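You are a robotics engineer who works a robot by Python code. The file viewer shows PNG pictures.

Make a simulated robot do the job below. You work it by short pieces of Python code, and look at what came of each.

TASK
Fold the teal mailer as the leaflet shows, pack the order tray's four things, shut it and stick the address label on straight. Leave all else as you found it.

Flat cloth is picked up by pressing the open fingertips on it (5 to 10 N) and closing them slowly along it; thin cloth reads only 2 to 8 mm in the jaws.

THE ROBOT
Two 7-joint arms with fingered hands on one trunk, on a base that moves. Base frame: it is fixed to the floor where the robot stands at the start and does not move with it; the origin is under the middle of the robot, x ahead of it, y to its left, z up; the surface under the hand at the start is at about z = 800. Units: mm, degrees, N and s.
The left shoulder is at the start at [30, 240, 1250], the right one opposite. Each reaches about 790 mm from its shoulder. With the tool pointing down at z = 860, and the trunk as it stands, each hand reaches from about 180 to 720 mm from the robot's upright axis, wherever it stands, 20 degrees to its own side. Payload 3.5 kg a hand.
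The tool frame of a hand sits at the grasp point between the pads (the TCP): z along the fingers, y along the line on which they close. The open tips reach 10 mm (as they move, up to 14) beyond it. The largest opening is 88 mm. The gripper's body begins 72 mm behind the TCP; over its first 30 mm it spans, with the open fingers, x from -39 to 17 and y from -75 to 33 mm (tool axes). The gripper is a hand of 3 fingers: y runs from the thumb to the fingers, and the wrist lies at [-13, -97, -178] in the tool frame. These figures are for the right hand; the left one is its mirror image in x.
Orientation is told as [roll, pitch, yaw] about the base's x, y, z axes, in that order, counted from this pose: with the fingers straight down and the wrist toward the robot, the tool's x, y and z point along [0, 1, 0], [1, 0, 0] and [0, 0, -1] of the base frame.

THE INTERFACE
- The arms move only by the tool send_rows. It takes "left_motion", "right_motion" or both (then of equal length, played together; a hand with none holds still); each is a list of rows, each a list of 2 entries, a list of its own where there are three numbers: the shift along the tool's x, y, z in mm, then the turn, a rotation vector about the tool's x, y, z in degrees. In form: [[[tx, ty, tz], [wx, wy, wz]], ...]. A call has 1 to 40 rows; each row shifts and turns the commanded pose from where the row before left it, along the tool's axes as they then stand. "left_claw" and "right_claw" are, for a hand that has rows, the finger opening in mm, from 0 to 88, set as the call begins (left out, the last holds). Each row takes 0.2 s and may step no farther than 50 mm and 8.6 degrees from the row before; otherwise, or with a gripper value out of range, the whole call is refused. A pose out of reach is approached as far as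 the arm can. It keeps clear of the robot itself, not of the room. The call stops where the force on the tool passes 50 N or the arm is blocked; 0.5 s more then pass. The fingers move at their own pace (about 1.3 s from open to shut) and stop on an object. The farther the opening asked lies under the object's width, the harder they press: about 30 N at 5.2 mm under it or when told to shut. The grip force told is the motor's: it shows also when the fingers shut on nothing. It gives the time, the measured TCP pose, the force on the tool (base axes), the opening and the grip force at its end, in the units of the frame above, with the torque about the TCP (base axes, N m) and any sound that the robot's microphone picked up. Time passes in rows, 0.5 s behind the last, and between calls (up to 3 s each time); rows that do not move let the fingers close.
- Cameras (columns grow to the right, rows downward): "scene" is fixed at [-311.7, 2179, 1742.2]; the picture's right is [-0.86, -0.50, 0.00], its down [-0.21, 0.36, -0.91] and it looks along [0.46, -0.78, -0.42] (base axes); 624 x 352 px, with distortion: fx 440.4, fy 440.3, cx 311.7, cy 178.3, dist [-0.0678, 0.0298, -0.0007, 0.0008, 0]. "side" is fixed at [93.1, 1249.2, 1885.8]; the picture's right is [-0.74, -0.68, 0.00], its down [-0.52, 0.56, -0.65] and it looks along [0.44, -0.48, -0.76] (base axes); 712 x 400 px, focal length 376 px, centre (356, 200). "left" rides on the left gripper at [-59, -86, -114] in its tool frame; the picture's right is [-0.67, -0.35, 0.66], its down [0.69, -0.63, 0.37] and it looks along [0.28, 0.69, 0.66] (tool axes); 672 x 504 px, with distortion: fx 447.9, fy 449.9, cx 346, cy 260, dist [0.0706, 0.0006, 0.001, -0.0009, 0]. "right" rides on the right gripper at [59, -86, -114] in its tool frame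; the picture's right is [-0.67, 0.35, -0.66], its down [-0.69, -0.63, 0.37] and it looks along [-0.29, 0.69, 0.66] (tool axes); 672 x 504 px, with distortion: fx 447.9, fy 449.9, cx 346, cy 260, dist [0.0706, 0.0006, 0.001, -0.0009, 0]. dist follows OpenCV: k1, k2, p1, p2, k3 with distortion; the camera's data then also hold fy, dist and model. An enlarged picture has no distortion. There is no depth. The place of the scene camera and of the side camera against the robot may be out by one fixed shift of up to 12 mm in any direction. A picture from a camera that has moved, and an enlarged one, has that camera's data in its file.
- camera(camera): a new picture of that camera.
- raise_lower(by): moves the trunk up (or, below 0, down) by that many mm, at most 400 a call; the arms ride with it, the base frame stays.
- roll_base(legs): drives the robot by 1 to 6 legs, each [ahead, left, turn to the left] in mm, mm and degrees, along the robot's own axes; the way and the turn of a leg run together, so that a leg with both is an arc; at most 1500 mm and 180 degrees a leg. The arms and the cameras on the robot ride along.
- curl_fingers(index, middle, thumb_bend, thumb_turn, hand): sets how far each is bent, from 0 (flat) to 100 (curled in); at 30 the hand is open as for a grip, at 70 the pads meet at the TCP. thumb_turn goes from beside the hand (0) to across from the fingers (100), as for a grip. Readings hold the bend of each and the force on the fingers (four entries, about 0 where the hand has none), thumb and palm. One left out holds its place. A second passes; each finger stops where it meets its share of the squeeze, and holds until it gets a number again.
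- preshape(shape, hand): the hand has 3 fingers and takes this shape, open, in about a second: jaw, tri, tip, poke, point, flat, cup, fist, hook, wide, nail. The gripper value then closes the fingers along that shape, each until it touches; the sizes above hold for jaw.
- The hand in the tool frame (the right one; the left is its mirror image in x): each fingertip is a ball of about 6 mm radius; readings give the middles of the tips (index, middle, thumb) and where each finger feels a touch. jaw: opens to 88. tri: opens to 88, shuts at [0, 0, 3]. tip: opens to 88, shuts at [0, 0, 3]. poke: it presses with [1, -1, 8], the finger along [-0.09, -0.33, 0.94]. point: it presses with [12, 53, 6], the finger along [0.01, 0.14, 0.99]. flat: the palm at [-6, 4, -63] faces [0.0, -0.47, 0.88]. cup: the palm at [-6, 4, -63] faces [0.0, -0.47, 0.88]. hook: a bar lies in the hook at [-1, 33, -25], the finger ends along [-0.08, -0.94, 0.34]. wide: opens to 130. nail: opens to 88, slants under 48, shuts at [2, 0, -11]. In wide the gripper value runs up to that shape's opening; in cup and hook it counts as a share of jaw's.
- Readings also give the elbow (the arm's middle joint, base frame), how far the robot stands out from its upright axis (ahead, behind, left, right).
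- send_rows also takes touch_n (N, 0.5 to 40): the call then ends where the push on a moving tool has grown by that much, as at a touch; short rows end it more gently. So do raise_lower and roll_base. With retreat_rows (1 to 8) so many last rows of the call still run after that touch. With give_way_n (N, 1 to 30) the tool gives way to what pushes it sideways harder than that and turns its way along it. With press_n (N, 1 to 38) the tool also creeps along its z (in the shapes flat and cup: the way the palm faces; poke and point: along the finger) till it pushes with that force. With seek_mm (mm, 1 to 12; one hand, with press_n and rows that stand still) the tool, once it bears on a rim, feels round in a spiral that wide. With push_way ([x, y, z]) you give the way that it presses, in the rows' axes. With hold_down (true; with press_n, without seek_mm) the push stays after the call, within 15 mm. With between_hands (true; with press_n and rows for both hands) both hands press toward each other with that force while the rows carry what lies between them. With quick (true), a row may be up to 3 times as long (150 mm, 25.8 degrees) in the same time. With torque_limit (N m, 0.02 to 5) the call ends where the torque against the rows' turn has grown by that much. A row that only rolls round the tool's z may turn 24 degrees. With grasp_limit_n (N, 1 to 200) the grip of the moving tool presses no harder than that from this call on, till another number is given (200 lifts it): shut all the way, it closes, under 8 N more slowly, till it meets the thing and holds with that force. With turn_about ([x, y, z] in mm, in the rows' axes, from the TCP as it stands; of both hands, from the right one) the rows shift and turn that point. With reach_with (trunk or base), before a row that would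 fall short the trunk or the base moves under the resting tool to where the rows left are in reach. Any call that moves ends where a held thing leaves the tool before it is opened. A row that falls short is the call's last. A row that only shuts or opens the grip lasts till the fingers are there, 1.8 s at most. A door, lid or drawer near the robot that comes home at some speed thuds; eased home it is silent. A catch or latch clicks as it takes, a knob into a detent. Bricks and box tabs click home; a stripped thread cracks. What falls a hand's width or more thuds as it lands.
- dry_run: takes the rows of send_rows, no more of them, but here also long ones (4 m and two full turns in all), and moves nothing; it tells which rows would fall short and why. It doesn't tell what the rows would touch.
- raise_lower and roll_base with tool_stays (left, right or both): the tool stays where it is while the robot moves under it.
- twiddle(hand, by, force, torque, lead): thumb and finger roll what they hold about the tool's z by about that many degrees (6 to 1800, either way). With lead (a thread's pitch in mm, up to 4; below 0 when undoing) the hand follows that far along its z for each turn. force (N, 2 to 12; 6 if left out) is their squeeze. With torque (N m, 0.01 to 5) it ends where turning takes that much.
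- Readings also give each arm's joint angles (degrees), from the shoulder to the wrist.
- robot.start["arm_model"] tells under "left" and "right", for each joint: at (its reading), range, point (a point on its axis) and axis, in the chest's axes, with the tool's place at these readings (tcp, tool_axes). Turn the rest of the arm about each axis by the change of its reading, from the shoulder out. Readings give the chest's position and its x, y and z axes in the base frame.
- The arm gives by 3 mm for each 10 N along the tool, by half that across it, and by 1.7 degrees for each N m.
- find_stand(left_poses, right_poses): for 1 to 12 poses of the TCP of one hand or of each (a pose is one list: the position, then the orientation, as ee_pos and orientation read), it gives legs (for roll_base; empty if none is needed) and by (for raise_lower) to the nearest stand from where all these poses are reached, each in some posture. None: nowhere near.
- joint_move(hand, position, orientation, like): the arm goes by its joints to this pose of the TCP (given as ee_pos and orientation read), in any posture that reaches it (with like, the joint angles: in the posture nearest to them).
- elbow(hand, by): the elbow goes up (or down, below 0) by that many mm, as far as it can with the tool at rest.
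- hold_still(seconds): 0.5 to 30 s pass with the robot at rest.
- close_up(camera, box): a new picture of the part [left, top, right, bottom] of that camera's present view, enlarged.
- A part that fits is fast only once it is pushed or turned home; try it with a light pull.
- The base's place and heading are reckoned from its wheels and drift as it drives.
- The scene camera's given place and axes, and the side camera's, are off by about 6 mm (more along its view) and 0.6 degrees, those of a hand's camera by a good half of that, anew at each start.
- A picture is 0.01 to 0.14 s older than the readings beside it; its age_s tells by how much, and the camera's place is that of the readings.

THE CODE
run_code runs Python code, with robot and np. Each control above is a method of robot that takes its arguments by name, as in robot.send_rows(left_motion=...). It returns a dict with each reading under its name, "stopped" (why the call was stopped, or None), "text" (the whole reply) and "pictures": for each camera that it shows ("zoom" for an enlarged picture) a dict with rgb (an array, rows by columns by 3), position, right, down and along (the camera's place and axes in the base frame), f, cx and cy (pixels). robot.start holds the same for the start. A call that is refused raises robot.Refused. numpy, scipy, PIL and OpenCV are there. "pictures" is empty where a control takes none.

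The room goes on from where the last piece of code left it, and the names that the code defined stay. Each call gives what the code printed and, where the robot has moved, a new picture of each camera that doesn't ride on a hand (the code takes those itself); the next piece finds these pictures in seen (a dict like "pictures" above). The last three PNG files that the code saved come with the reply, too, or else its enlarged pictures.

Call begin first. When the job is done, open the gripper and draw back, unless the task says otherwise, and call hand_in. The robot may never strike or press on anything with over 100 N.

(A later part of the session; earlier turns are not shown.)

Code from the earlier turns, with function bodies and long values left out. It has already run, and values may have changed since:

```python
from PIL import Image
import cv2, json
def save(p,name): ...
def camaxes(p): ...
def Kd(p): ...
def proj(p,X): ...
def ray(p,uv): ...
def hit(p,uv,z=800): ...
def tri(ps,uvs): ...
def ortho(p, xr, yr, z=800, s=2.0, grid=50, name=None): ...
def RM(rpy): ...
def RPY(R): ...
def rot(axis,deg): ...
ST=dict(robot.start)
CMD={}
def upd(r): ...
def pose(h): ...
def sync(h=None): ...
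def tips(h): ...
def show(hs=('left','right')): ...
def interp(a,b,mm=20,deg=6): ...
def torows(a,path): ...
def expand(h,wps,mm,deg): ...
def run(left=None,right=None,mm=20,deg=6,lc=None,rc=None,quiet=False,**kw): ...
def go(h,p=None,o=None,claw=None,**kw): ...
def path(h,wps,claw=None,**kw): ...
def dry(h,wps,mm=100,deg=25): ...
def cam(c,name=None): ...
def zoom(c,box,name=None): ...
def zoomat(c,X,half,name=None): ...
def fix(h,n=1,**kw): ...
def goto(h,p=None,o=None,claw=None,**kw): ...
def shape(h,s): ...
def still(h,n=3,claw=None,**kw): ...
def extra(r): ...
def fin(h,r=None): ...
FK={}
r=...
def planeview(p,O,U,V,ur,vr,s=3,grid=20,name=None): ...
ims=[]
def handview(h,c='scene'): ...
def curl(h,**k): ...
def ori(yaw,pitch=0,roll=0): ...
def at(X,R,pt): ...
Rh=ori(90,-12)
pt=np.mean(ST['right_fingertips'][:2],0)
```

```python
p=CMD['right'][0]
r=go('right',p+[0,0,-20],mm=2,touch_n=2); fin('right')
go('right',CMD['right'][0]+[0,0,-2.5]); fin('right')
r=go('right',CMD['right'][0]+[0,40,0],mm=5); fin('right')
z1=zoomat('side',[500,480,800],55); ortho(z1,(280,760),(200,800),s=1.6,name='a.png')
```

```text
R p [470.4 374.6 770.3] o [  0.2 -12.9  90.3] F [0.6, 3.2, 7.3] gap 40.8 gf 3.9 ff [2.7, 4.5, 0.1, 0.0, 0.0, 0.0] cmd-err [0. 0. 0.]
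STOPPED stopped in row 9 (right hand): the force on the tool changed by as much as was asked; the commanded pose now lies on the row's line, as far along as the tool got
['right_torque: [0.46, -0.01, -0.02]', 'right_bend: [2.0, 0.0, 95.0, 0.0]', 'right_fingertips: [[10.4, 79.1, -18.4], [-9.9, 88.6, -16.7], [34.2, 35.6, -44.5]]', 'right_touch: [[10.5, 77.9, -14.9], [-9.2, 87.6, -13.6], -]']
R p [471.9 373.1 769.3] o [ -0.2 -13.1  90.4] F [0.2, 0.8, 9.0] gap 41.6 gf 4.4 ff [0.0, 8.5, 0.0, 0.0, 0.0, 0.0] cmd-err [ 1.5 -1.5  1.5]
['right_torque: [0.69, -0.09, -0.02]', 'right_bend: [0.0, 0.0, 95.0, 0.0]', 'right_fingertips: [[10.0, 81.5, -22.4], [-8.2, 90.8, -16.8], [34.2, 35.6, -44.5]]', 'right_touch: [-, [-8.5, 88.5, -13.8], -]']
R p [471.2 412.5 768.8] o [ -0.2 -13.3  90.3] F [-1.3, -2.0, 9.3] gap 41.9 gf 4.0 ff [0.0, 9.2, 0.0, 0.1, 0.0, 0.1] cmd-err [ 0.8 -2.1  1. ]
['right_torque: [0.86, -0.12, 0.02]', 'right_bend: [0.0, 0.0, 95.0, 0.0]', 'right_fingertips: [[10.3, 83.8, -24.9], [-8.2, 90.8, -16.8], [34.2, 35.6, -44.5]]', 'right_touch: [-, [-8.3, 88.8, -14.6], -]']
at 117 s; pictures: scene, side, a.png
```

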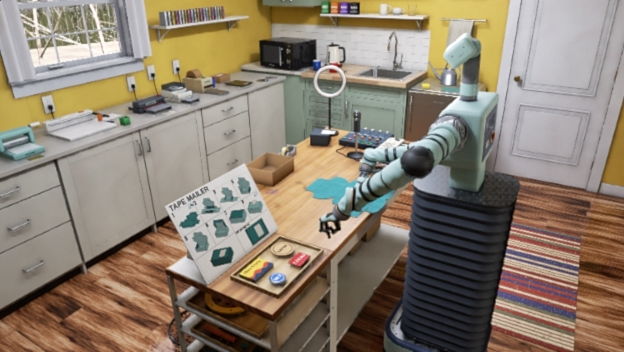

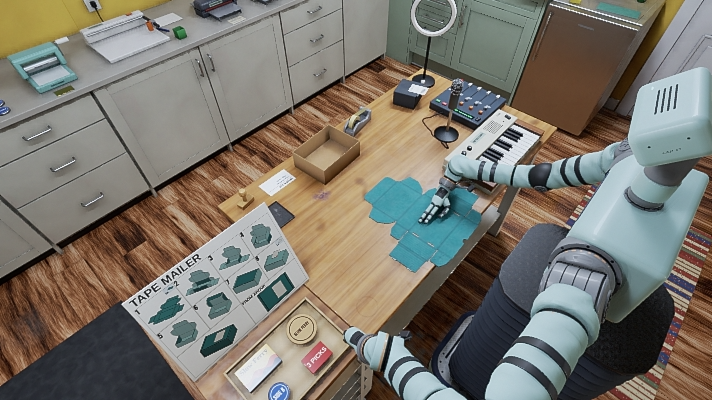

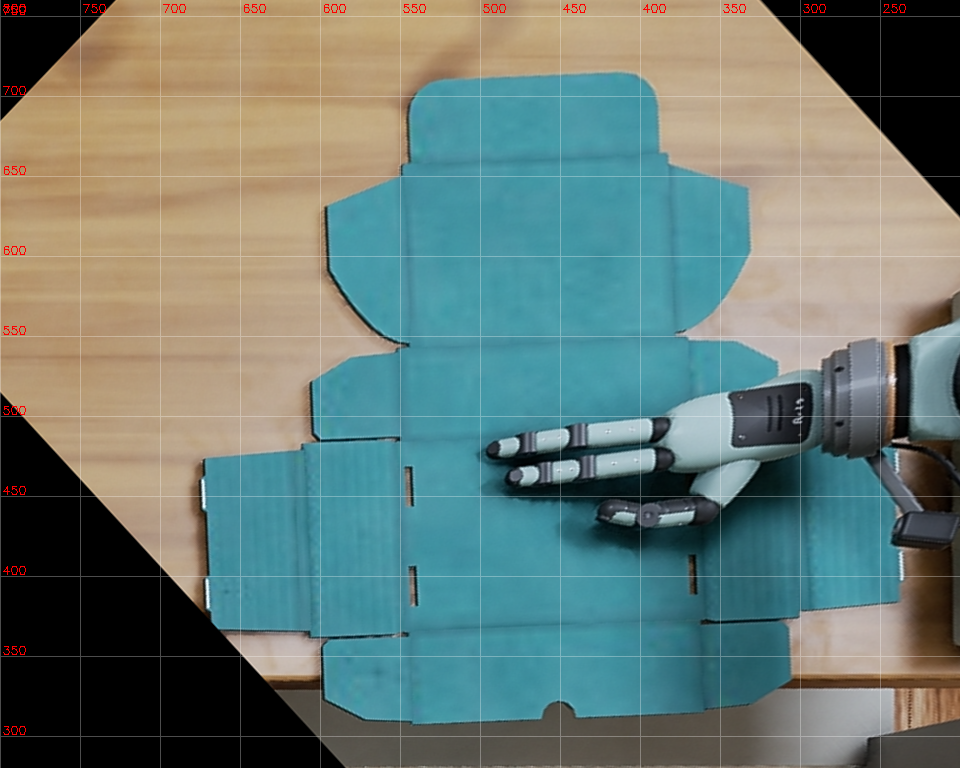

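```python
go('right',CMD['right'][0]+[0,0,2]); fin('right')
r=go('right',CMD['right'][0]+[0,50,0],mm=5); fin('right')
z1=zoomat('side',[500,520,800],55); ortho(z1,(280,760),(200,800),s=1.6,name='a.png')
```

```text
R p [472.2 411.4 769.3] o [ -0.2 -13.2  90.4] F [-0.4, -2.4, 5.9] gap 41.9 gf 2.8 ff [0.0, 5.9, 0.0, 0.0, 0.1, 0.0] cmd-err [ 1.8 -3.2 -0.5]
['right_torque: [0.6, -0.01, -0.01]', 'right_bend: [0.0, 0.0, 95.0, 0.0]', 'right_fingertips: [[10.3, 83.8, -24.9], [-8.2, 90.8, -16.8], [34.2, 35.6, -44.5]]', 'right_touch: [-, [-9.1, 89.0, -13.6], -]']
R p [472.6 463.8 769. ] o [ -0.3 -13.3  90.5] F [-0.9, -2.3, 7.8] gap 41.3 gf 3.9 ff [0.0, 7.6, 0.0, 0.0, 0.1, 0.0] cmd-err [ 2.2 -0.8 -0.8]
['right_torque: [0.7, -0.17, 0.13]', 'right_bend: [0.0, 0.0, 95.0, 0.0]', 'right_fingertips: [[10.1, 81.0, -22.8], [-12.2, 88.7, -15.8], [34.2, 35.6, -44.5]]', 'right_touch: [-, [-11.0, 89.4, -12.7], -]']
at 120 s; pictures: scene, side, a.png
```

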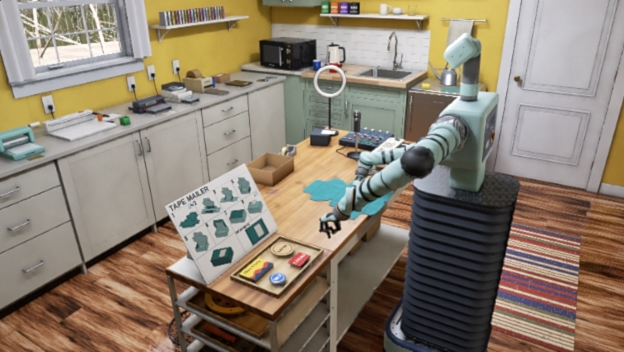

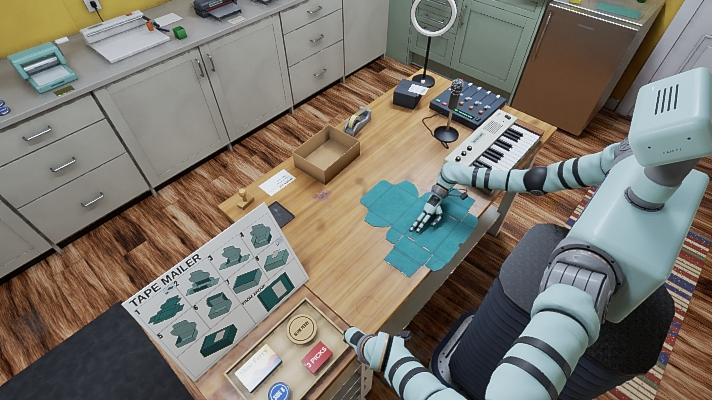

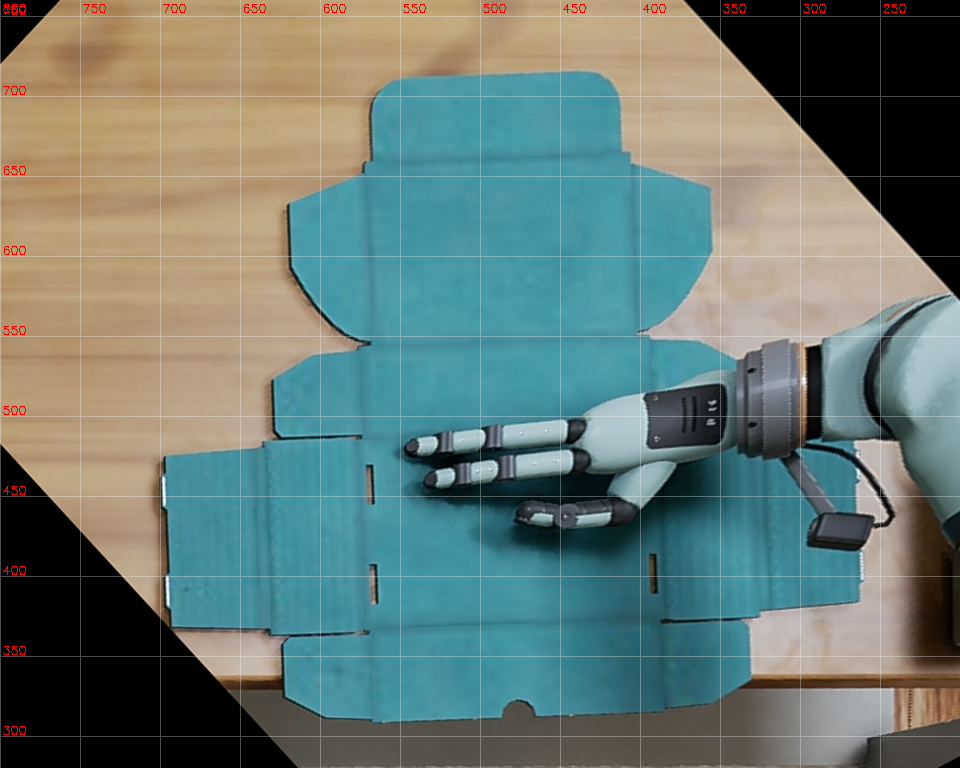

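```python
go('right',CMD['right'][0]+[0,0,15],quiet=True)
goto('right',*at([470,450,815],Rh,pt))
def creep(h,d,f,step=1.0,n=20,axis=None):
    "step along d until the force against it reaches f"
    d=np.array(d,float); d/=np.linalg.norm(d)
    for i in range(n):
        r=path(h,[(CMD[h][0]+d*step,None),(None,None),(None,None)],quiet=True)
        F=-np.dot(ST.get(h+'_mean force',ST[h+'_force']),d); ff=sum(ST[h+'_finger forces'])
        if F>=f or r['stopped']: break
    show(h); return F
creep('right',[0,0,-1],2.0); fin('right'); print(tips('right'))
r=go('right',CMD['right'][0]+[0,60,0],mm=5); fin('right')
z1=zoomat('side',[500,520,800],55); ortho(z1,(280,760),(200,800),s=1.6,name='a.png')
```

```text
R p [471.  370.2 779.4] o [  0.2 -11.9  89.9] F [0.6, -0.2, -0.1] gap 40.9 gf 0.0 ff [0.0, 0.0, 0.0, 0.0, 0.0, 0.1] cmd-err [ 0.2 -0.5  0.2]
R p [471.6 373.1 772.2] o [  0.  -12.5  89.9] F [-0.1, -0.8, 4.5] gap 41.3 gf 2.7 ff [0.0, 4.7, 0.0, 0.0, 0.0, 0.0] cmd-err [0.9 2.4 1. ]
['right_mean force: [0.07, -0.1, 4.0]', 'right_torque: [0.47, -0.08, -0.01]', 'right_bend: [0.0, 0.0, 96.0, 0.0]', 'right_fingertips: [[9.8, 81.4, -22.0], [-9.3, 89.3, -15.7], [34.2, 35.6, -44.5]]', 'right_touch: [-, [-9.1, 88.2, -11.8], -]']
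[[461.93040636 447.8258139  811.29669673]
 [481.0462184  456.86877233 806.85590484]
 [437.44390272 398.284227   823.35042257]]
R p [473.1 430.9 770.9] o [  0.  -12.2  90.4] F [-0.2, 0.2, 4.3] gap 41.1 gf 1.8 ff [3.7, 0.1, 0.0, 0.0, 0.0, 0.0] cmd-err [ 2.4  0.2 -0.3]
['right_torque: [0.25, 0.05, 0.01]', 'right_bend: [0.0, 0.0, 95.0, 0.0]', 'right_fingertips: [[9.6, 80.2, -19.1], [-9.5, 91.1, -19.5], [34.2, 35.6, -44.5]]', 'right_touch: [[9.8, 79.3, -14.9], -, -]']
at 132 s; pictures: scene, side, a.png
```

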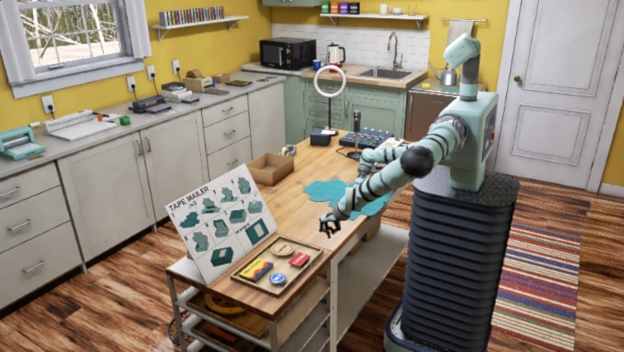

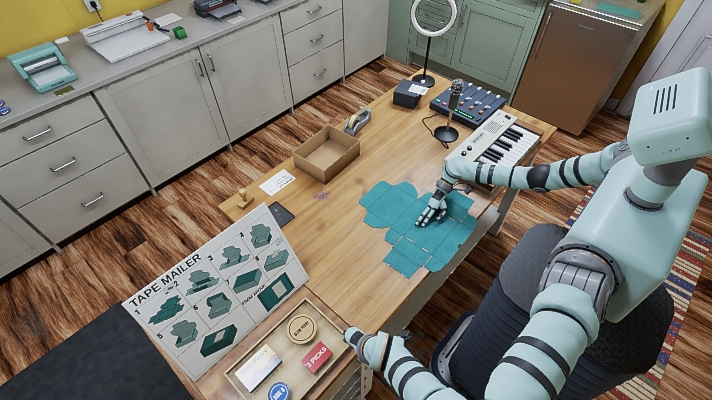

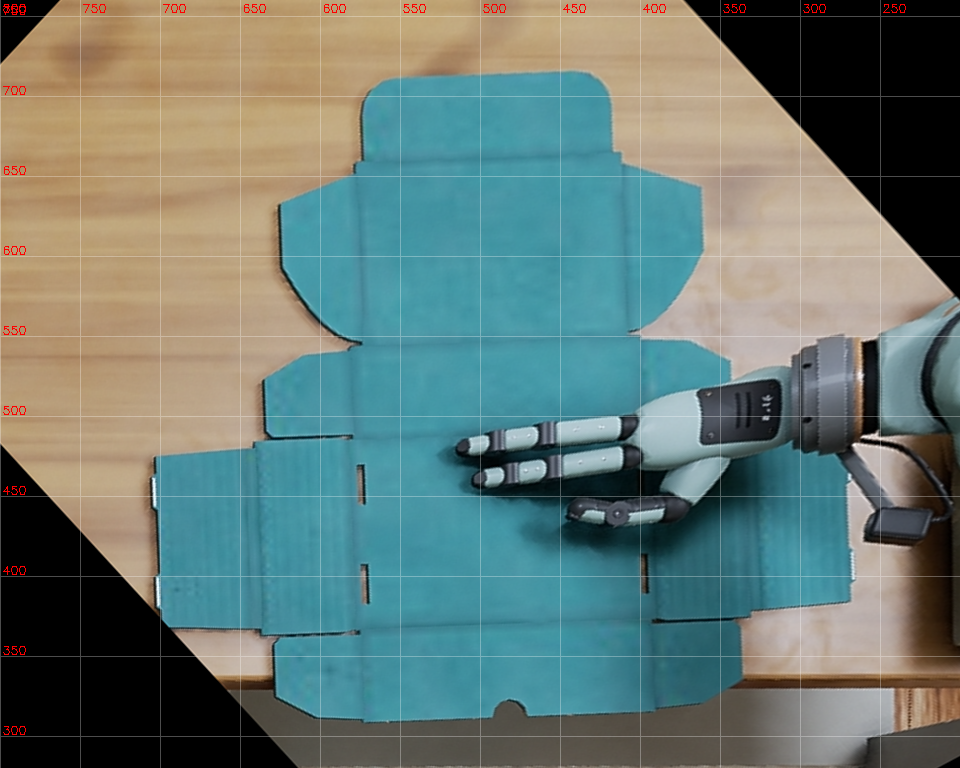

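```python
go('right',CMD['right'][0]+[0,-60,110],[0,0,70],quiet=True)
ZT=801.0
def frame(cx,cy,a): 
    return np.array([cx,cy,ZT]),rot([0,0,1],a)
O,B=frame(429.5,485.5,2.1)
z1=zoomat('side',[430,600,800],32); z2=zoomat('side',[600,540,800],36); z3=zoomat('side',[430,380,800],32)
planeview(z1,O+[0,0,2.5],-B[:,1],-B[:,0],(-230,10),(-130,130),s=4,grid=10,name='a.png')
planeview(z2,O+[0,0,2.5],-B[:,1],-B[:,0],(-160,100),(-300,-50),s=4,grid=10,name='b.png')
planeview(z3,O+[0,0,2.5],-B[:,1],-B[:,0],(-10,230),(-130,130),s=4,grid=10,name='c.png')
```

```text
at 134 s; pictures: scene, side, a.png, b.png, c.png
```

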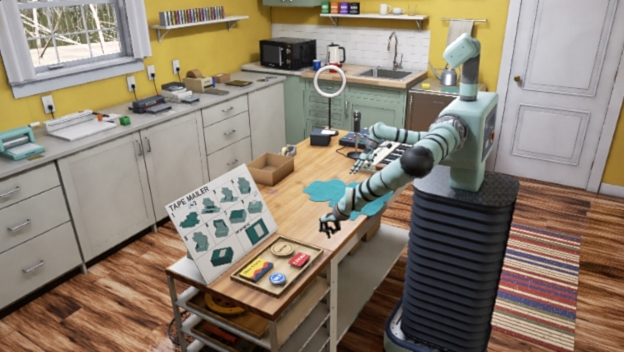

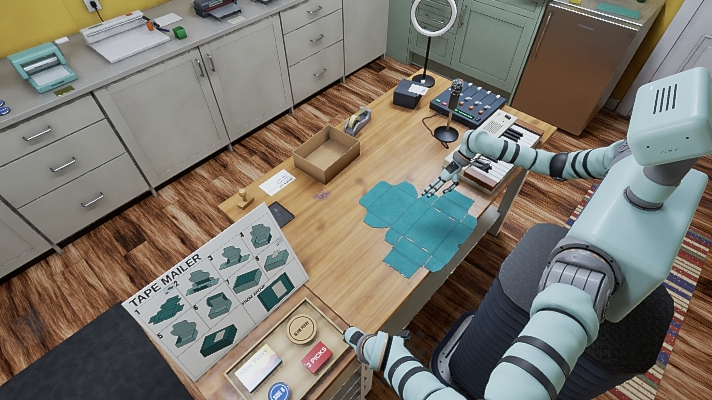

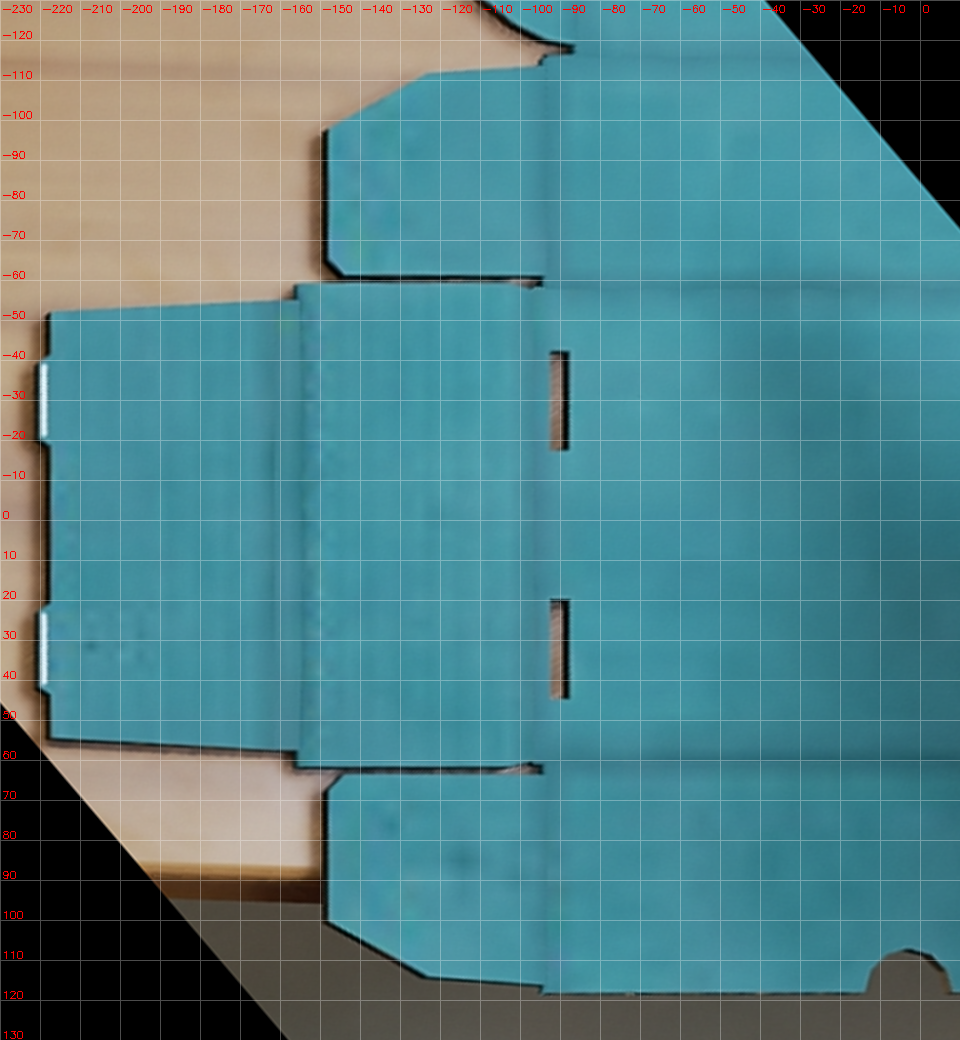

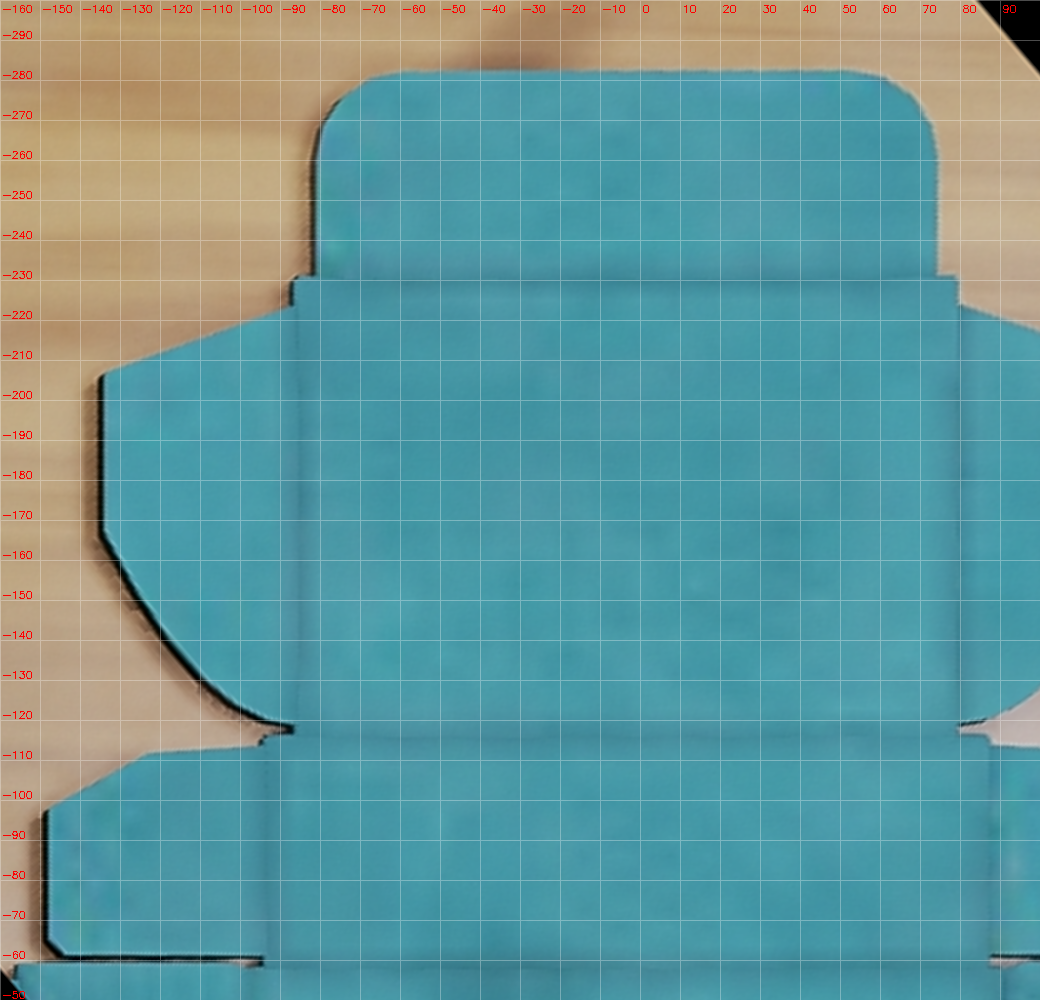

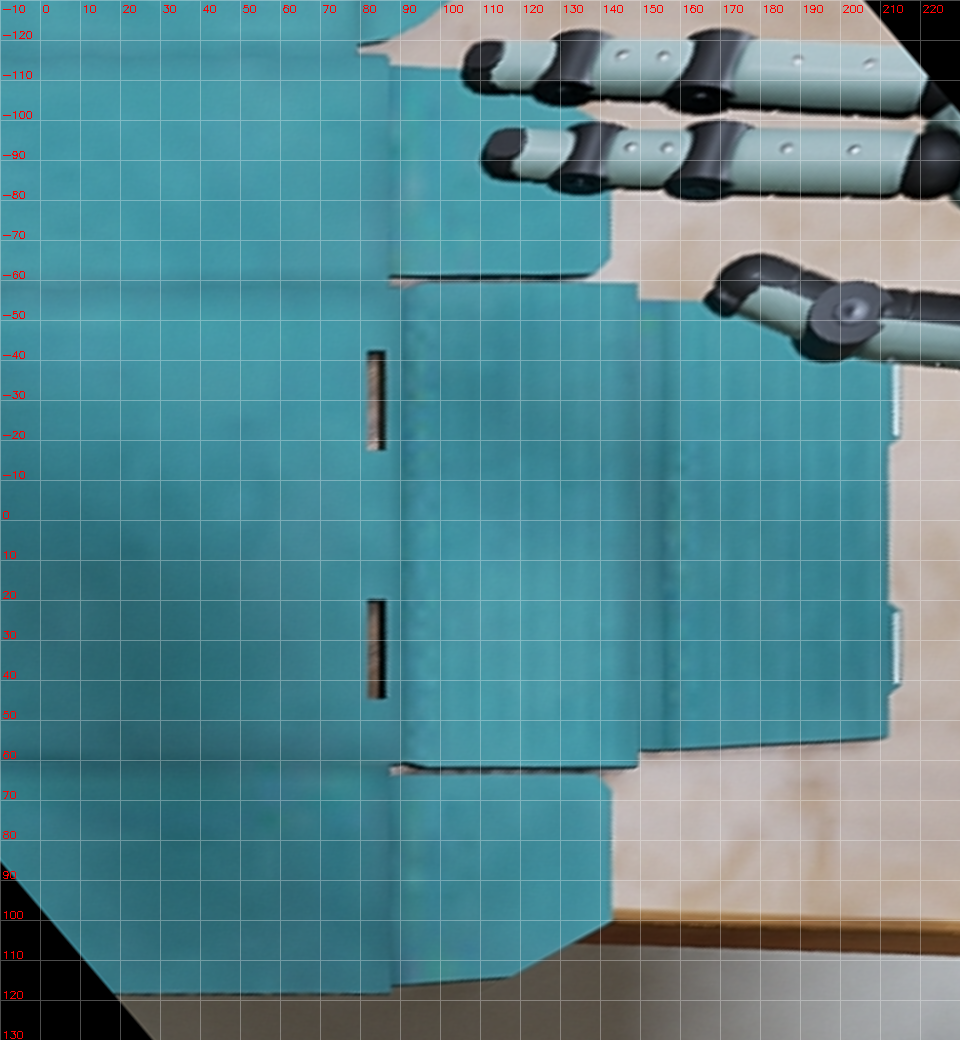

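```python
from matplotlib.path import Path as MPath
```

```text
Traceback (most recent call last):
  File "code23", line 2, in <module>
    from matplotlib.path import Path as MPath
ModuleNotFoundError: No module named 'matplotlib'
at 134 s; pictures: none, as the robot has not moved
```

```python
HX,HY,HW=59.3,94.0,58.0
def T4(R=np.eye(3),t=(0,0,0)):
    M=np.eye(4); M[:3,:3]=R; M[:3,3]=t; return M
def hinge(par,o,d,ang):
    "child frame: u (x) outward along d, v (y) along hinge, z inner face normal"
    d=np.array([d[0],d[1],0.]); R=np.stack([d,np.cross([0,0,1],d),[0,0,1]],1)
    return par@T4(R,[o[0],o[1],0])@T4(rot([0,1,0],-ang))
BOX=dict(cx=428.2,cy=488.5,yaw=2.1,F=0,B=0,FL=0,FR=0,BL=0,BR=0,SL=0,SR=0,TL=0,TR=0,IL=0,IR=0,LID=0,DL=0,DR=0,TK=0)
def panels(b=None,**k):
    b={**(b or BOX),**k}; P={}
    M=T4(rot([0,0,1],b['yaw']),[b['cx'],b['cy'],ZT+1+b.get('dz',0)])
    if 'M' in b: M=b['M']
    P['base']=(M,[(-HX,-HY),(HX,-HY),(HX,HY),(-HX,HY)])
    wall=[(0,-90.5),(HW,-90.5),(HW,90.5),(0,90.5)]
    F=hinge(M,(-HX,0),(-1,0),b['F']); Bk=hinge(M,(HX,0),(1,0),b['B'])
    P['F']=(F,wall); P['B']=(Bk,wall)
    ear=[(0,2),(50,2),(54.5,6),(54.5,39),(29,53.5),(0,55.5)]
    for n,W,s in(('FL',F,-1),('FR',F,1),('BL',Bk,1),('BR',Bk,-1)):
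        P[n]=(hinge(W,(0,90.5*s),(0,s),b[n]),[(u,-s*v) for u,v in ear])
    for n,s in(('L',1),('R',-1)):
        S=hinge(M,(0,HY*s),(0,s),b['S'+n]); P['S'+n]=(S,[(0,-60.5),(58.5,-60.5),(58.5,60.5),(0,60.5)])
        T=hinge(S,(58.5,0),(1,0),b['T'+n]); P['T'+n]=(T,[(0,-56.5),(6.7,-56.5),(6.7,56.5),(0,56.5)])
        I=hinge(T,(6.7,0),(1,0),b['I'+n]); P['I'+n]=(I,[(0,-56.5),(56,-53),(56,-42),(59,-41),(59,-21),(56,-20),(56,20),(59,21),(59,41),(56,42),(56,53),(0,56.5)])
    L=hinge(Bk,(HW,0),(1,0),b['LID']); P['LID']=(L,[(0,-83),(114,-83),(114,83),(0,83)])
    dust=[(0,2.5),(9,4),(22,14),(35,29),(48,50),(48,90),(0,107)]
    for n,s in(('DL',1),('DR',-1)): P[n]=(hinge(L,(0,83*s),(0,s),b[n]),[(u,-s*v) for u,v in dust])
    P['TK']=(hinge(L,(114,0),(1,0),b['TK']),[(0,-78),(32,-78),(43,-74),(49,-67),(52,-57),(52,57),(49,67),(43,74),(32,78),(0,78)])
    return P
def ppt(name,u,v,w=0,**k): return (panels(**k)[name][0]@[u,v,w,1])[:3]
def bpt(x,y,z=0): return np.array([BOX['cx'],BOX['cy'],ZT])+rot([0,0,1],BOX['yaw'])@[x,y,z]
def overlay(p,name=None,off=(0,0,0),only=None,scale=1,**k):
    im=np.asarray(p['rgb']).astype(np.uint8).copy()
    if scale!=1: im=cv2.resize(im,None,fx=scale,fy=scale,interpolation=cv2.INTER_CUBIC)
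    for n,(M,poly) in panels(**k).items():
        if only and n not in only: continue
        X=np.array([(M@[u,v,0,1])[:3] for u,v in poly])+off
        X=np.vstack([np.linspace(X[i],X[(i+1)%len(X)],4,endpoint=False) for i in range(len(X))])
        uv=(proj(p,X)+0.5)*scale-0.5
        if (uv<-5000).any(): continue
        cv2.polylines(im,[np.round(uv*16).astype(np.int32)],True,(255,0,0),1,cv2.LINE_AA,4)
    if name: Image.fromarray(im).save(name)
    return im
def polydist(M,poly,X):
    L=(X-M[:3,3])@M[:3,:3]; poly=np.array(poly,float); q=L[:,:2]
    a=poly; b=np.roll(poly,-1,0); ab=b-a
    t=np.clip(((q[:,None]-a)*ab).sum(-1)/(ab*ab).sum(-1),0,1)
    d=np.linalg.norm(q[:,None]-(a+t[...,None]*ab),axis=-1).min(1)
    ins=np.array([cv2.pointPolygonTest(poly.astype(np.float32),(float(x),float(y)),False)>=0 for x,y in q])
    d[ins]=0
    return np.hypot(d,L[:,2])
def fchain(tip,L,mx):
    m=np.array([26.,-66.]); t=np.array(tip[1:])-m; D=np.linalg.norm(t)
    def fk(q): 
        a=np.array([0,-q,-1.6*q]); return np.cumsum(np.array(L)[:,None]*np.c_[np.sin(a),np.cos(a)],0)
    qs=np.linspace(0,1.9,60); q=qs[np.argmin([abs(np.linalg.norm(fk(q)[-1])-D) for q in qs])]
    c=fk(q); a=np.arctan2(t[0],t[1])-np.arctan2(*c[-1]); Rm=np.array([[np.cos(a),np.sin(a)],[-np.sin(a),np.cos(a)]])
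    c=c@Rm.T+m; c[-1]=tip[1:]
    xs=[mx,mx+(tip[0]-mx)*.5,mx+(tip[0]-mx)*.85,tip[0]]
    return np.c_[xs,np.vstack([m,c])]
def handpts(h,ft=None):
    ft=np.array(ST[h+'_fingertips'] if ft is None else ft,float); sx=1 if h=='right' else -1
    ft=ft*[sx,1,1]; S=[]
    def cap(n,a,b,r1,r2,k=4):
        for t in np.linspace(0,1,k): S.append((n,*(np.array(a)*(1-t)+np.array(b)*t),r1*(1-t)+r2*t))
    for n,tip,L,mx in(('idx',ft[0],(37,22,13.5),9),('mid',ft[1],(42,25,14.5),-9)):
        c=fchain(tip,L,mx); cap(n+'1',c[0],c[1],8,7.5,6); cap(n+'2',c[1],c[2],7.5,6.5); cap(n+'3',c[2],c[3],6.5,6,3)
    tb=np.array([10,-25,-80.]); t=ft[2]-tb; D=np.linalg.norm(t); e=t/D
    nrm=np.array([0,-1,0.3]); nrm=nrm-e*(nrm@e); nrm/=np.linalg.norm(nrm)
    bow=np.sqrt(max(86**2-D**2,0))*0.45
    a=tb+t*0.38+nrm*bow; b=tb+t*0.8+nrm*bow*0.6
    cap('th1',tb,a,13,10,5); cap('th2',a,b,8,7); cap('th3',b,ft[2],7,6,3)
    for x in(-10,10): cap('palm',(x,20,-69),(x,-45,-100),9,14,7)
    cap('flange',(-6,-55,-120),(-9,-70,-140),32,34,2); cap('wrist',(-10,-80,-155),(-13,-97,-178),40,48,2)
    cap('cam',(62,-94,-122),(40,-80,-125),23,10,3)
    N=[s[0] for s in S]; A=np.array([s[1:] for s in S]); A[:,0]*=sx
    return N,A
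def clear(h,ps,ft=None,thr=8,other=None,pr=True,**k):
    N,A=handpts(h,ft); X=ps[0]+A[:,:3]@ps[1].T; out=[]
    for n,(M,poly) in panels(**k).items():
        d=polydist(M,poly,X)-A[:,3]-1; i=d.argmin()
        if d[i]<thr: out.append((n,N[i],round(float(d[i]),1)))
    m=X[:,0]>337-A[:,3]; d=np.where(X[:,0]>337,X[:,2]-ZT,np.hypot(337-X[:,0],np.maximum(X[:,2]-ZT,0)))-A[:,3]; i=d.argmin()
    if d[i]<thr: out.append(('table',N[i],round(float(d[i]),1)))
    if other is not None:
        h2='left' if h=='right' else 'right'; N2,A2=handpts(h2,other[2] if len(other)>2 else None); X2=other[0]+A2[:,:3]@other[1].T
        d=np.linalg.norm(X[:,None]-X2,axis=-1)-A[:,3,None]-A2[:,3]; i,j=np.unravel_index(d.argmin(),d.shape)
        if d[i,j]<30: out.append(('hand',N[i]+'-'+N2[j],round(float(d[i,j]),1)))
    if pr: print(out)
    return out
go('left',[380,850,950],[0,0,0],quiet=True)
r=upd(robot.roll_base(legs=[[-120,-20,0]])); sync(); print(ST['robot x, y, heading'])
goto('right',[400,400,950],[0,0,20])
z1=zoomat('side',[480,490,800],55); overlay(z1,'a.png',scale=1.5)
overlay(cam('right'),'b.png',scale=1.5);
```

```text
[-122.1, 498.3, -0.3]
R p [400.3 399.9 949.5] o [ 0.1  0.1 20. ] F [-0.9, 0.5, -0.3] gap 40.6 gf 0.1 ff [0.0, 0.0, 0.0, 0.0, 0.0, 0.1] cmd-err [ 0.3 -0.1 -0.5]
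at 140 s; pictures: scene, side, a.png, b.png
```

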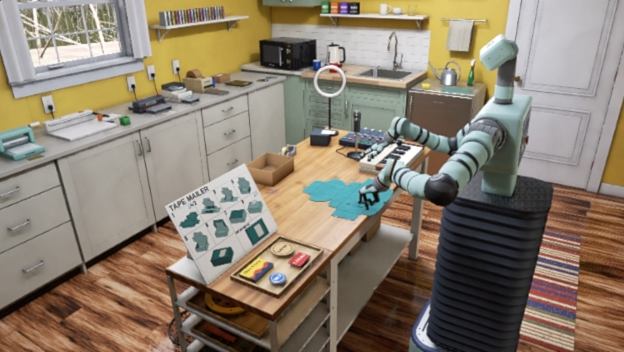

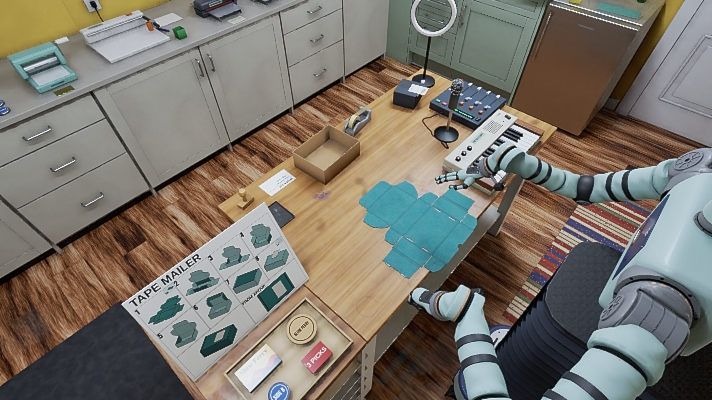

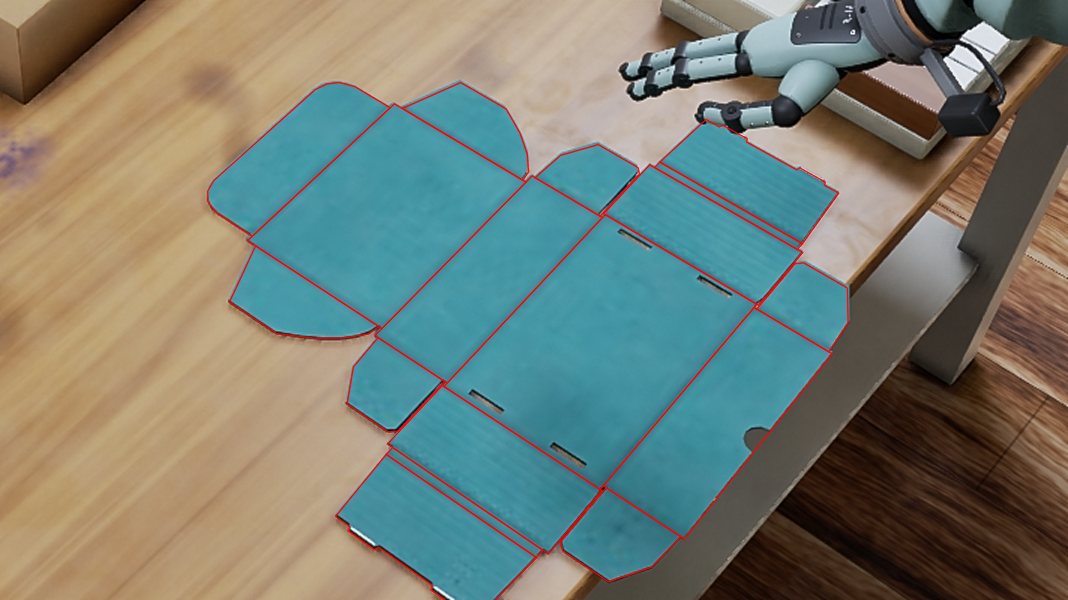

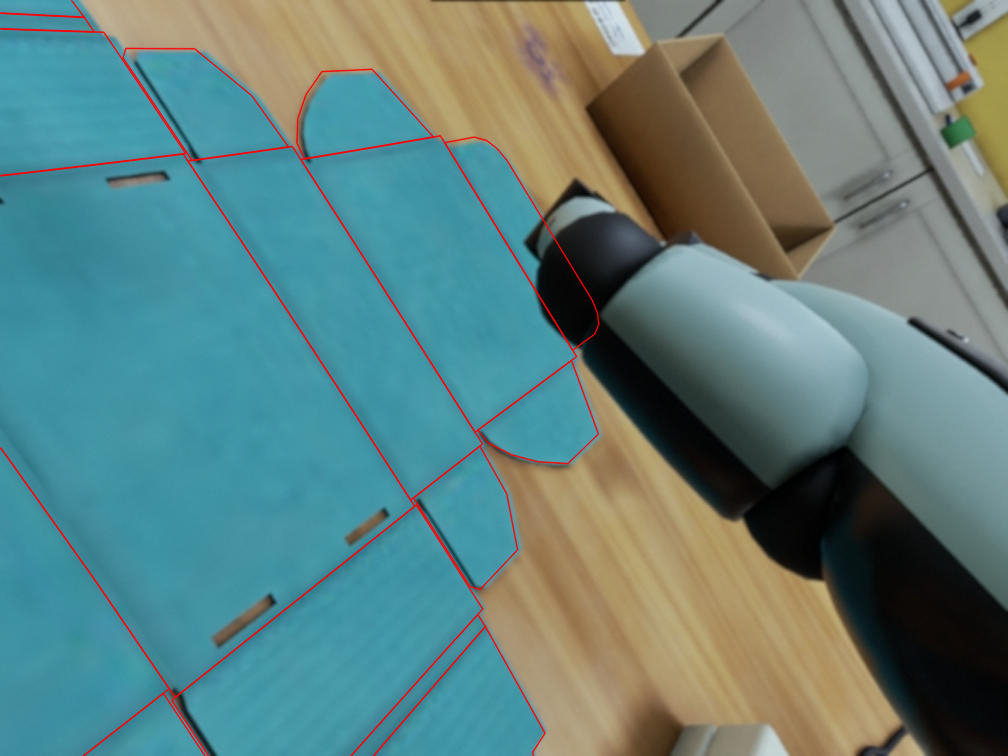

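```python
shape('right','point'); upd(robot.hold_still(seconds=1)); print(ST['right_bend'],ST['right_fingertips'])
curl('left',index=0,middle=0,thumb_bend=100,thumb_turn=0)
Rr=ori(75,18); ptr=ST['right_fingertips'][0]
hold=at(bpt(38,-15,8),Rr,ptr)
for F in (0,90,120,150): clear('right',hold,F=F)
ptl=np.array(ST['left_fingertips'][1])
def lpose(th,u=44,w=-7.5,pitch=None):
    pitch=np.interp(th,[20,120],[-20,-5]) if pitch is None else pitch
    return at(ppt('F',u,-32,w,F=th),ori(-25,pitch),ptl)
for th in (-12,0,20,45,70,90,120,150):
    print(th,end=' '); clear('left',lpose(th),F=max(th,0),other=hold)
dry('right',[(hold[0]+[0,0,60],hold[1]),hold])
s=lpose(-12); print(s[0])
dry('left',[(s[0]+[-50,20,100],s[1]),(s[0]+[-50,20,0],s[1]),s]+[lpose(t) for t in range(0,151,15)]);
```

```text
[29.0, 100.0, 100.0, 87.0] [[12.8, 53.3, 0.0], [-8.8, -5.8, -48.6], [14.5, 26.1, -21.9]]
left bend [4.0, 0.0, 100.0, 3.0] [[-8.9, 75.9, -15.0], [8.9, 88.8, -15.5], [-33.9, 37.1, -44.8]]
[('base', 'idx3', 0.0), ('table', 'idx3', 2.0)]
[('base', 'idx3', 0.0), ('table', 'idx3', 2.0)]
[('base', 'idx3', 0.0), ('table', 'idx3', 2.0)]
[('base', 'idx3', 0.0), ('table', 'idx3', 2.0)]
-12 [('F', 'mid2', -2.3), ('table', 'mid3', 4.7)]
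0 [('F', 'mid2', -7.4), ('table', 'mid3', 7.2)]
20 [('F', 'mid2', -3.4)]
45 [('F', 'mid3', 0.5)]
70 [('F', 'mid3', 0.5)]
90 [('F', 'mid3', 0.5)]
120 [('F', 'mid3', 0.5)]
150 [('F', 'mid3', 0.5)]
dry: right hand would fall short: row 4 (row 4: the arm is stretched; short by 48.0 mm and 0.0 degrees; the last pose is in reach with the trunk moved by -100.0 mm; with reach_with the robot looks for a place from which the rows are in reach)
right fingertips at the last pose, as now bent (base frame): [[467.0, 476.0, 811.0], [476.0, 430.0, 875.0], [459.0, 458.0, 840.0]]
[251.73266082 541.74427194 740.57915425]
dry: every row is in reach
left fingertips at the last pose, as now bent (base frame): [[384.0, 510.0, 828.0], [403.0, 521.0, 830.0], [336.0, 505.0, 855.0]]
at 147 s; pictures: scene, side
```

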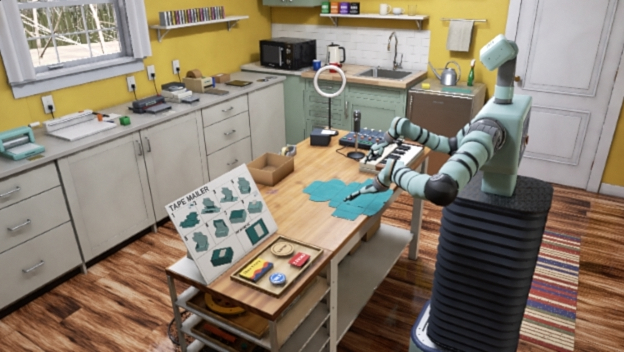

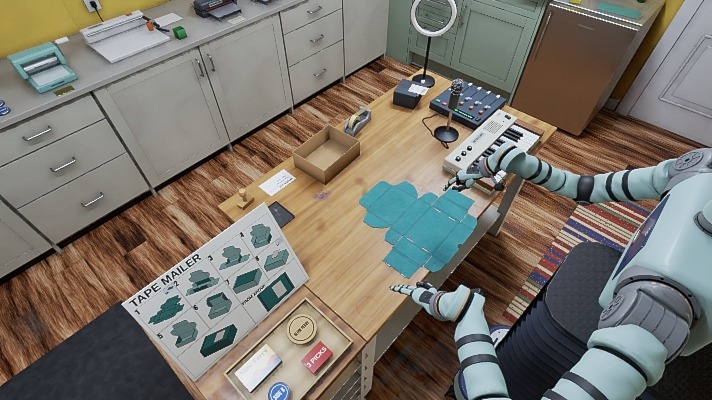

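```python
r=upd(robot.raise_lower(by=-100,tool_stays='both')); sync(); show(); print(ST['trunk travel left (down, up)'],ST['chest position'])
Rr=ori(62,16); hold=at(bpt(38,-15,8),Rr,ptr)
dry('right',[(hold[0]+[0,0,60],hold[1]),hold])
goto('right',hold[0]+[0,0,50],hold[1]); goto('right',hold[0]+[0,0,8],hold[1])
go('right',hold[0]+[0,0,-8],mm=2,touch_n=2); 
creep('right',[0,0,-1],8,step=1.2); fin('right'); print(tips('right')[0])
s=at(bpt(-104,32,-17),ori(-25,-20),ptl); clear('left',s)
goto('left',s[0]+[-45,20,110],s[1]); goto('left',s[0]+[-45,20,0],s[1]); print(tips('left'))
zoomat('side',[380,500,820],55,'a.png'); zoomat('scene',[380,500,820],35,'b.png'); print(ST['right_force'])
```

```text
L p [260.5 827.5 952. ] o [0.  0.1 0.1] F [0.6, 0.4, -0.1] gap 40.3 gf 0.1 ff [0.1, 0.0, 0.0, 0.0, 0.0, 0.2] cmd-err [0. 0. 0.]
R p [400.2 401.4 951.9] o [ 0.1 -0.5 20. ] F [0.4, 0.0, 0.0] gap 0.0 gf 0.2 ff [0.0, 0.1, 0.0, 0.1, 0.1, 0.0] cmd-err [0. 0. 0.]
[-226.0, 228.0] [-108.7, 496.5, 1151.0]
dry: every row is in reach
right fingertips at the last pose, as now bent (base frame): [[467.0, 473.0, 808.0], [464.0, 426.0, 870.0], [455.0, 457.0, 836.0]]
R p [455.4 422.8 874.3] o [-0.1 16.  61.6] F [0.0, 1.6, -0.3] gap 0.0 gf 0.1 ff [0.0, 0.0, 0.1, 0.1, 0.0, 0.1] cmd-err [ 1.4 -0.9  0.6]
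R p [454.1 422.5 831.8] o [ 0.  15.9 62.1] F [0.2, 0.4, -0.7] gap 0.0 gf 0.0 ff [0.0, 0.0, 0.0, 0.1, 0.1, 0.0] cmd-err [ 0.1 -1.2  0.1]
R p [452.8 423.2 822.6] o [ 0.  15.9 62.1] F [-0.3, 0.4, 0.2] gap 80.5 gf 0.1 ff [0.0, 0.0, 0.0, 0.0, 0.0, 0.0] cmd-err [0. 0. 0.]
STOPPED stopped in row 7 (right hand): the force on the tool changed by as much as was asked; the commanded pose now lies on the row's line, as far along as the tool got
R p [454.8 423.6 821.6] o [ 0.2 14.9 62.1] F [0.0, -2.3, 10.3] gap 0.4 gf 0.0 ff [10.1, 0.1, 0.1, 0.1, 0.0, 0.0] cmd-err [2.  0.4 5. ]
['right_mean force: [0.38, -1.68, 9.97]', 'right_torque: [0.53, -0.15, 0.01]', 'right_bend: [29.0, 100.0, 100.0, 87.0]', 'right_fingertips: [[12.3, 53.1, -0.4], [-8.8, -5.8, -48.6], [14.5, 26.1, -21.9]]', 'right_touch: [[8.6, 58.4, 4.3], -, -]']
[467.99589376 474.80555569 808.37428813]
[('F', 'mid2', 0.4), ('table', 'mid3', 7.9)]
  >> left hand out of reach, approached as far as the arm can: row 5 (row 5: joint 1, 4 at its end (1 is at the shoulder); short by 17.0 mm and 2.0 degrees)
  >> left hand out of reach, approached as far as the arm can: row 1 (row 1: joint 1, 4 at its end (1 is at the shoulder); short by 10.0 mm and 1.0 degrees)
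L p [245.6 746.1 918.6] o [-1.1 -5.7 -7.5] F [-0.1, -0.3, 0.4] gap 40.8 gf 0.1 ff [0.0, 0.0, 0.0, 0.0, 0.0, 0.0] cmd-err [ 42.1 184.5  69.5]
  >> left hand out of reach, approached as far as the arm can: row 4 (row 4: joint 1, 2, 4 at its end (1 is at the shoulder); short by 8.0 mm and 1.0 degrees)
  >> left hand out of reach, approached as far as the arm can: row 1 (row 1: joint 1, 2, 4 at its end (1 is at the shoulder); short by 20.0 mm and 2.0 degrees)
L p [233.2 700.8 872.6] o [ -1.   -9.4 -12. ] F [0.1, -0.2, 0.4] gap 41.1 gf 0.0 ff [0.0, 0.0, 0.0, 0.0, 0.0, 0.0] cmd-err [ 29.7 139.2 133.5]
[[306.27988048 675.082244   905.06102425]
 [318.3485061  692.07512752 902.23964421]
 [254.88248947 662.33672787 923.33614439]]
[-0.3, -1.5, 11.6]
at 165 s; pictures: scene, side, a.png, b.png
```

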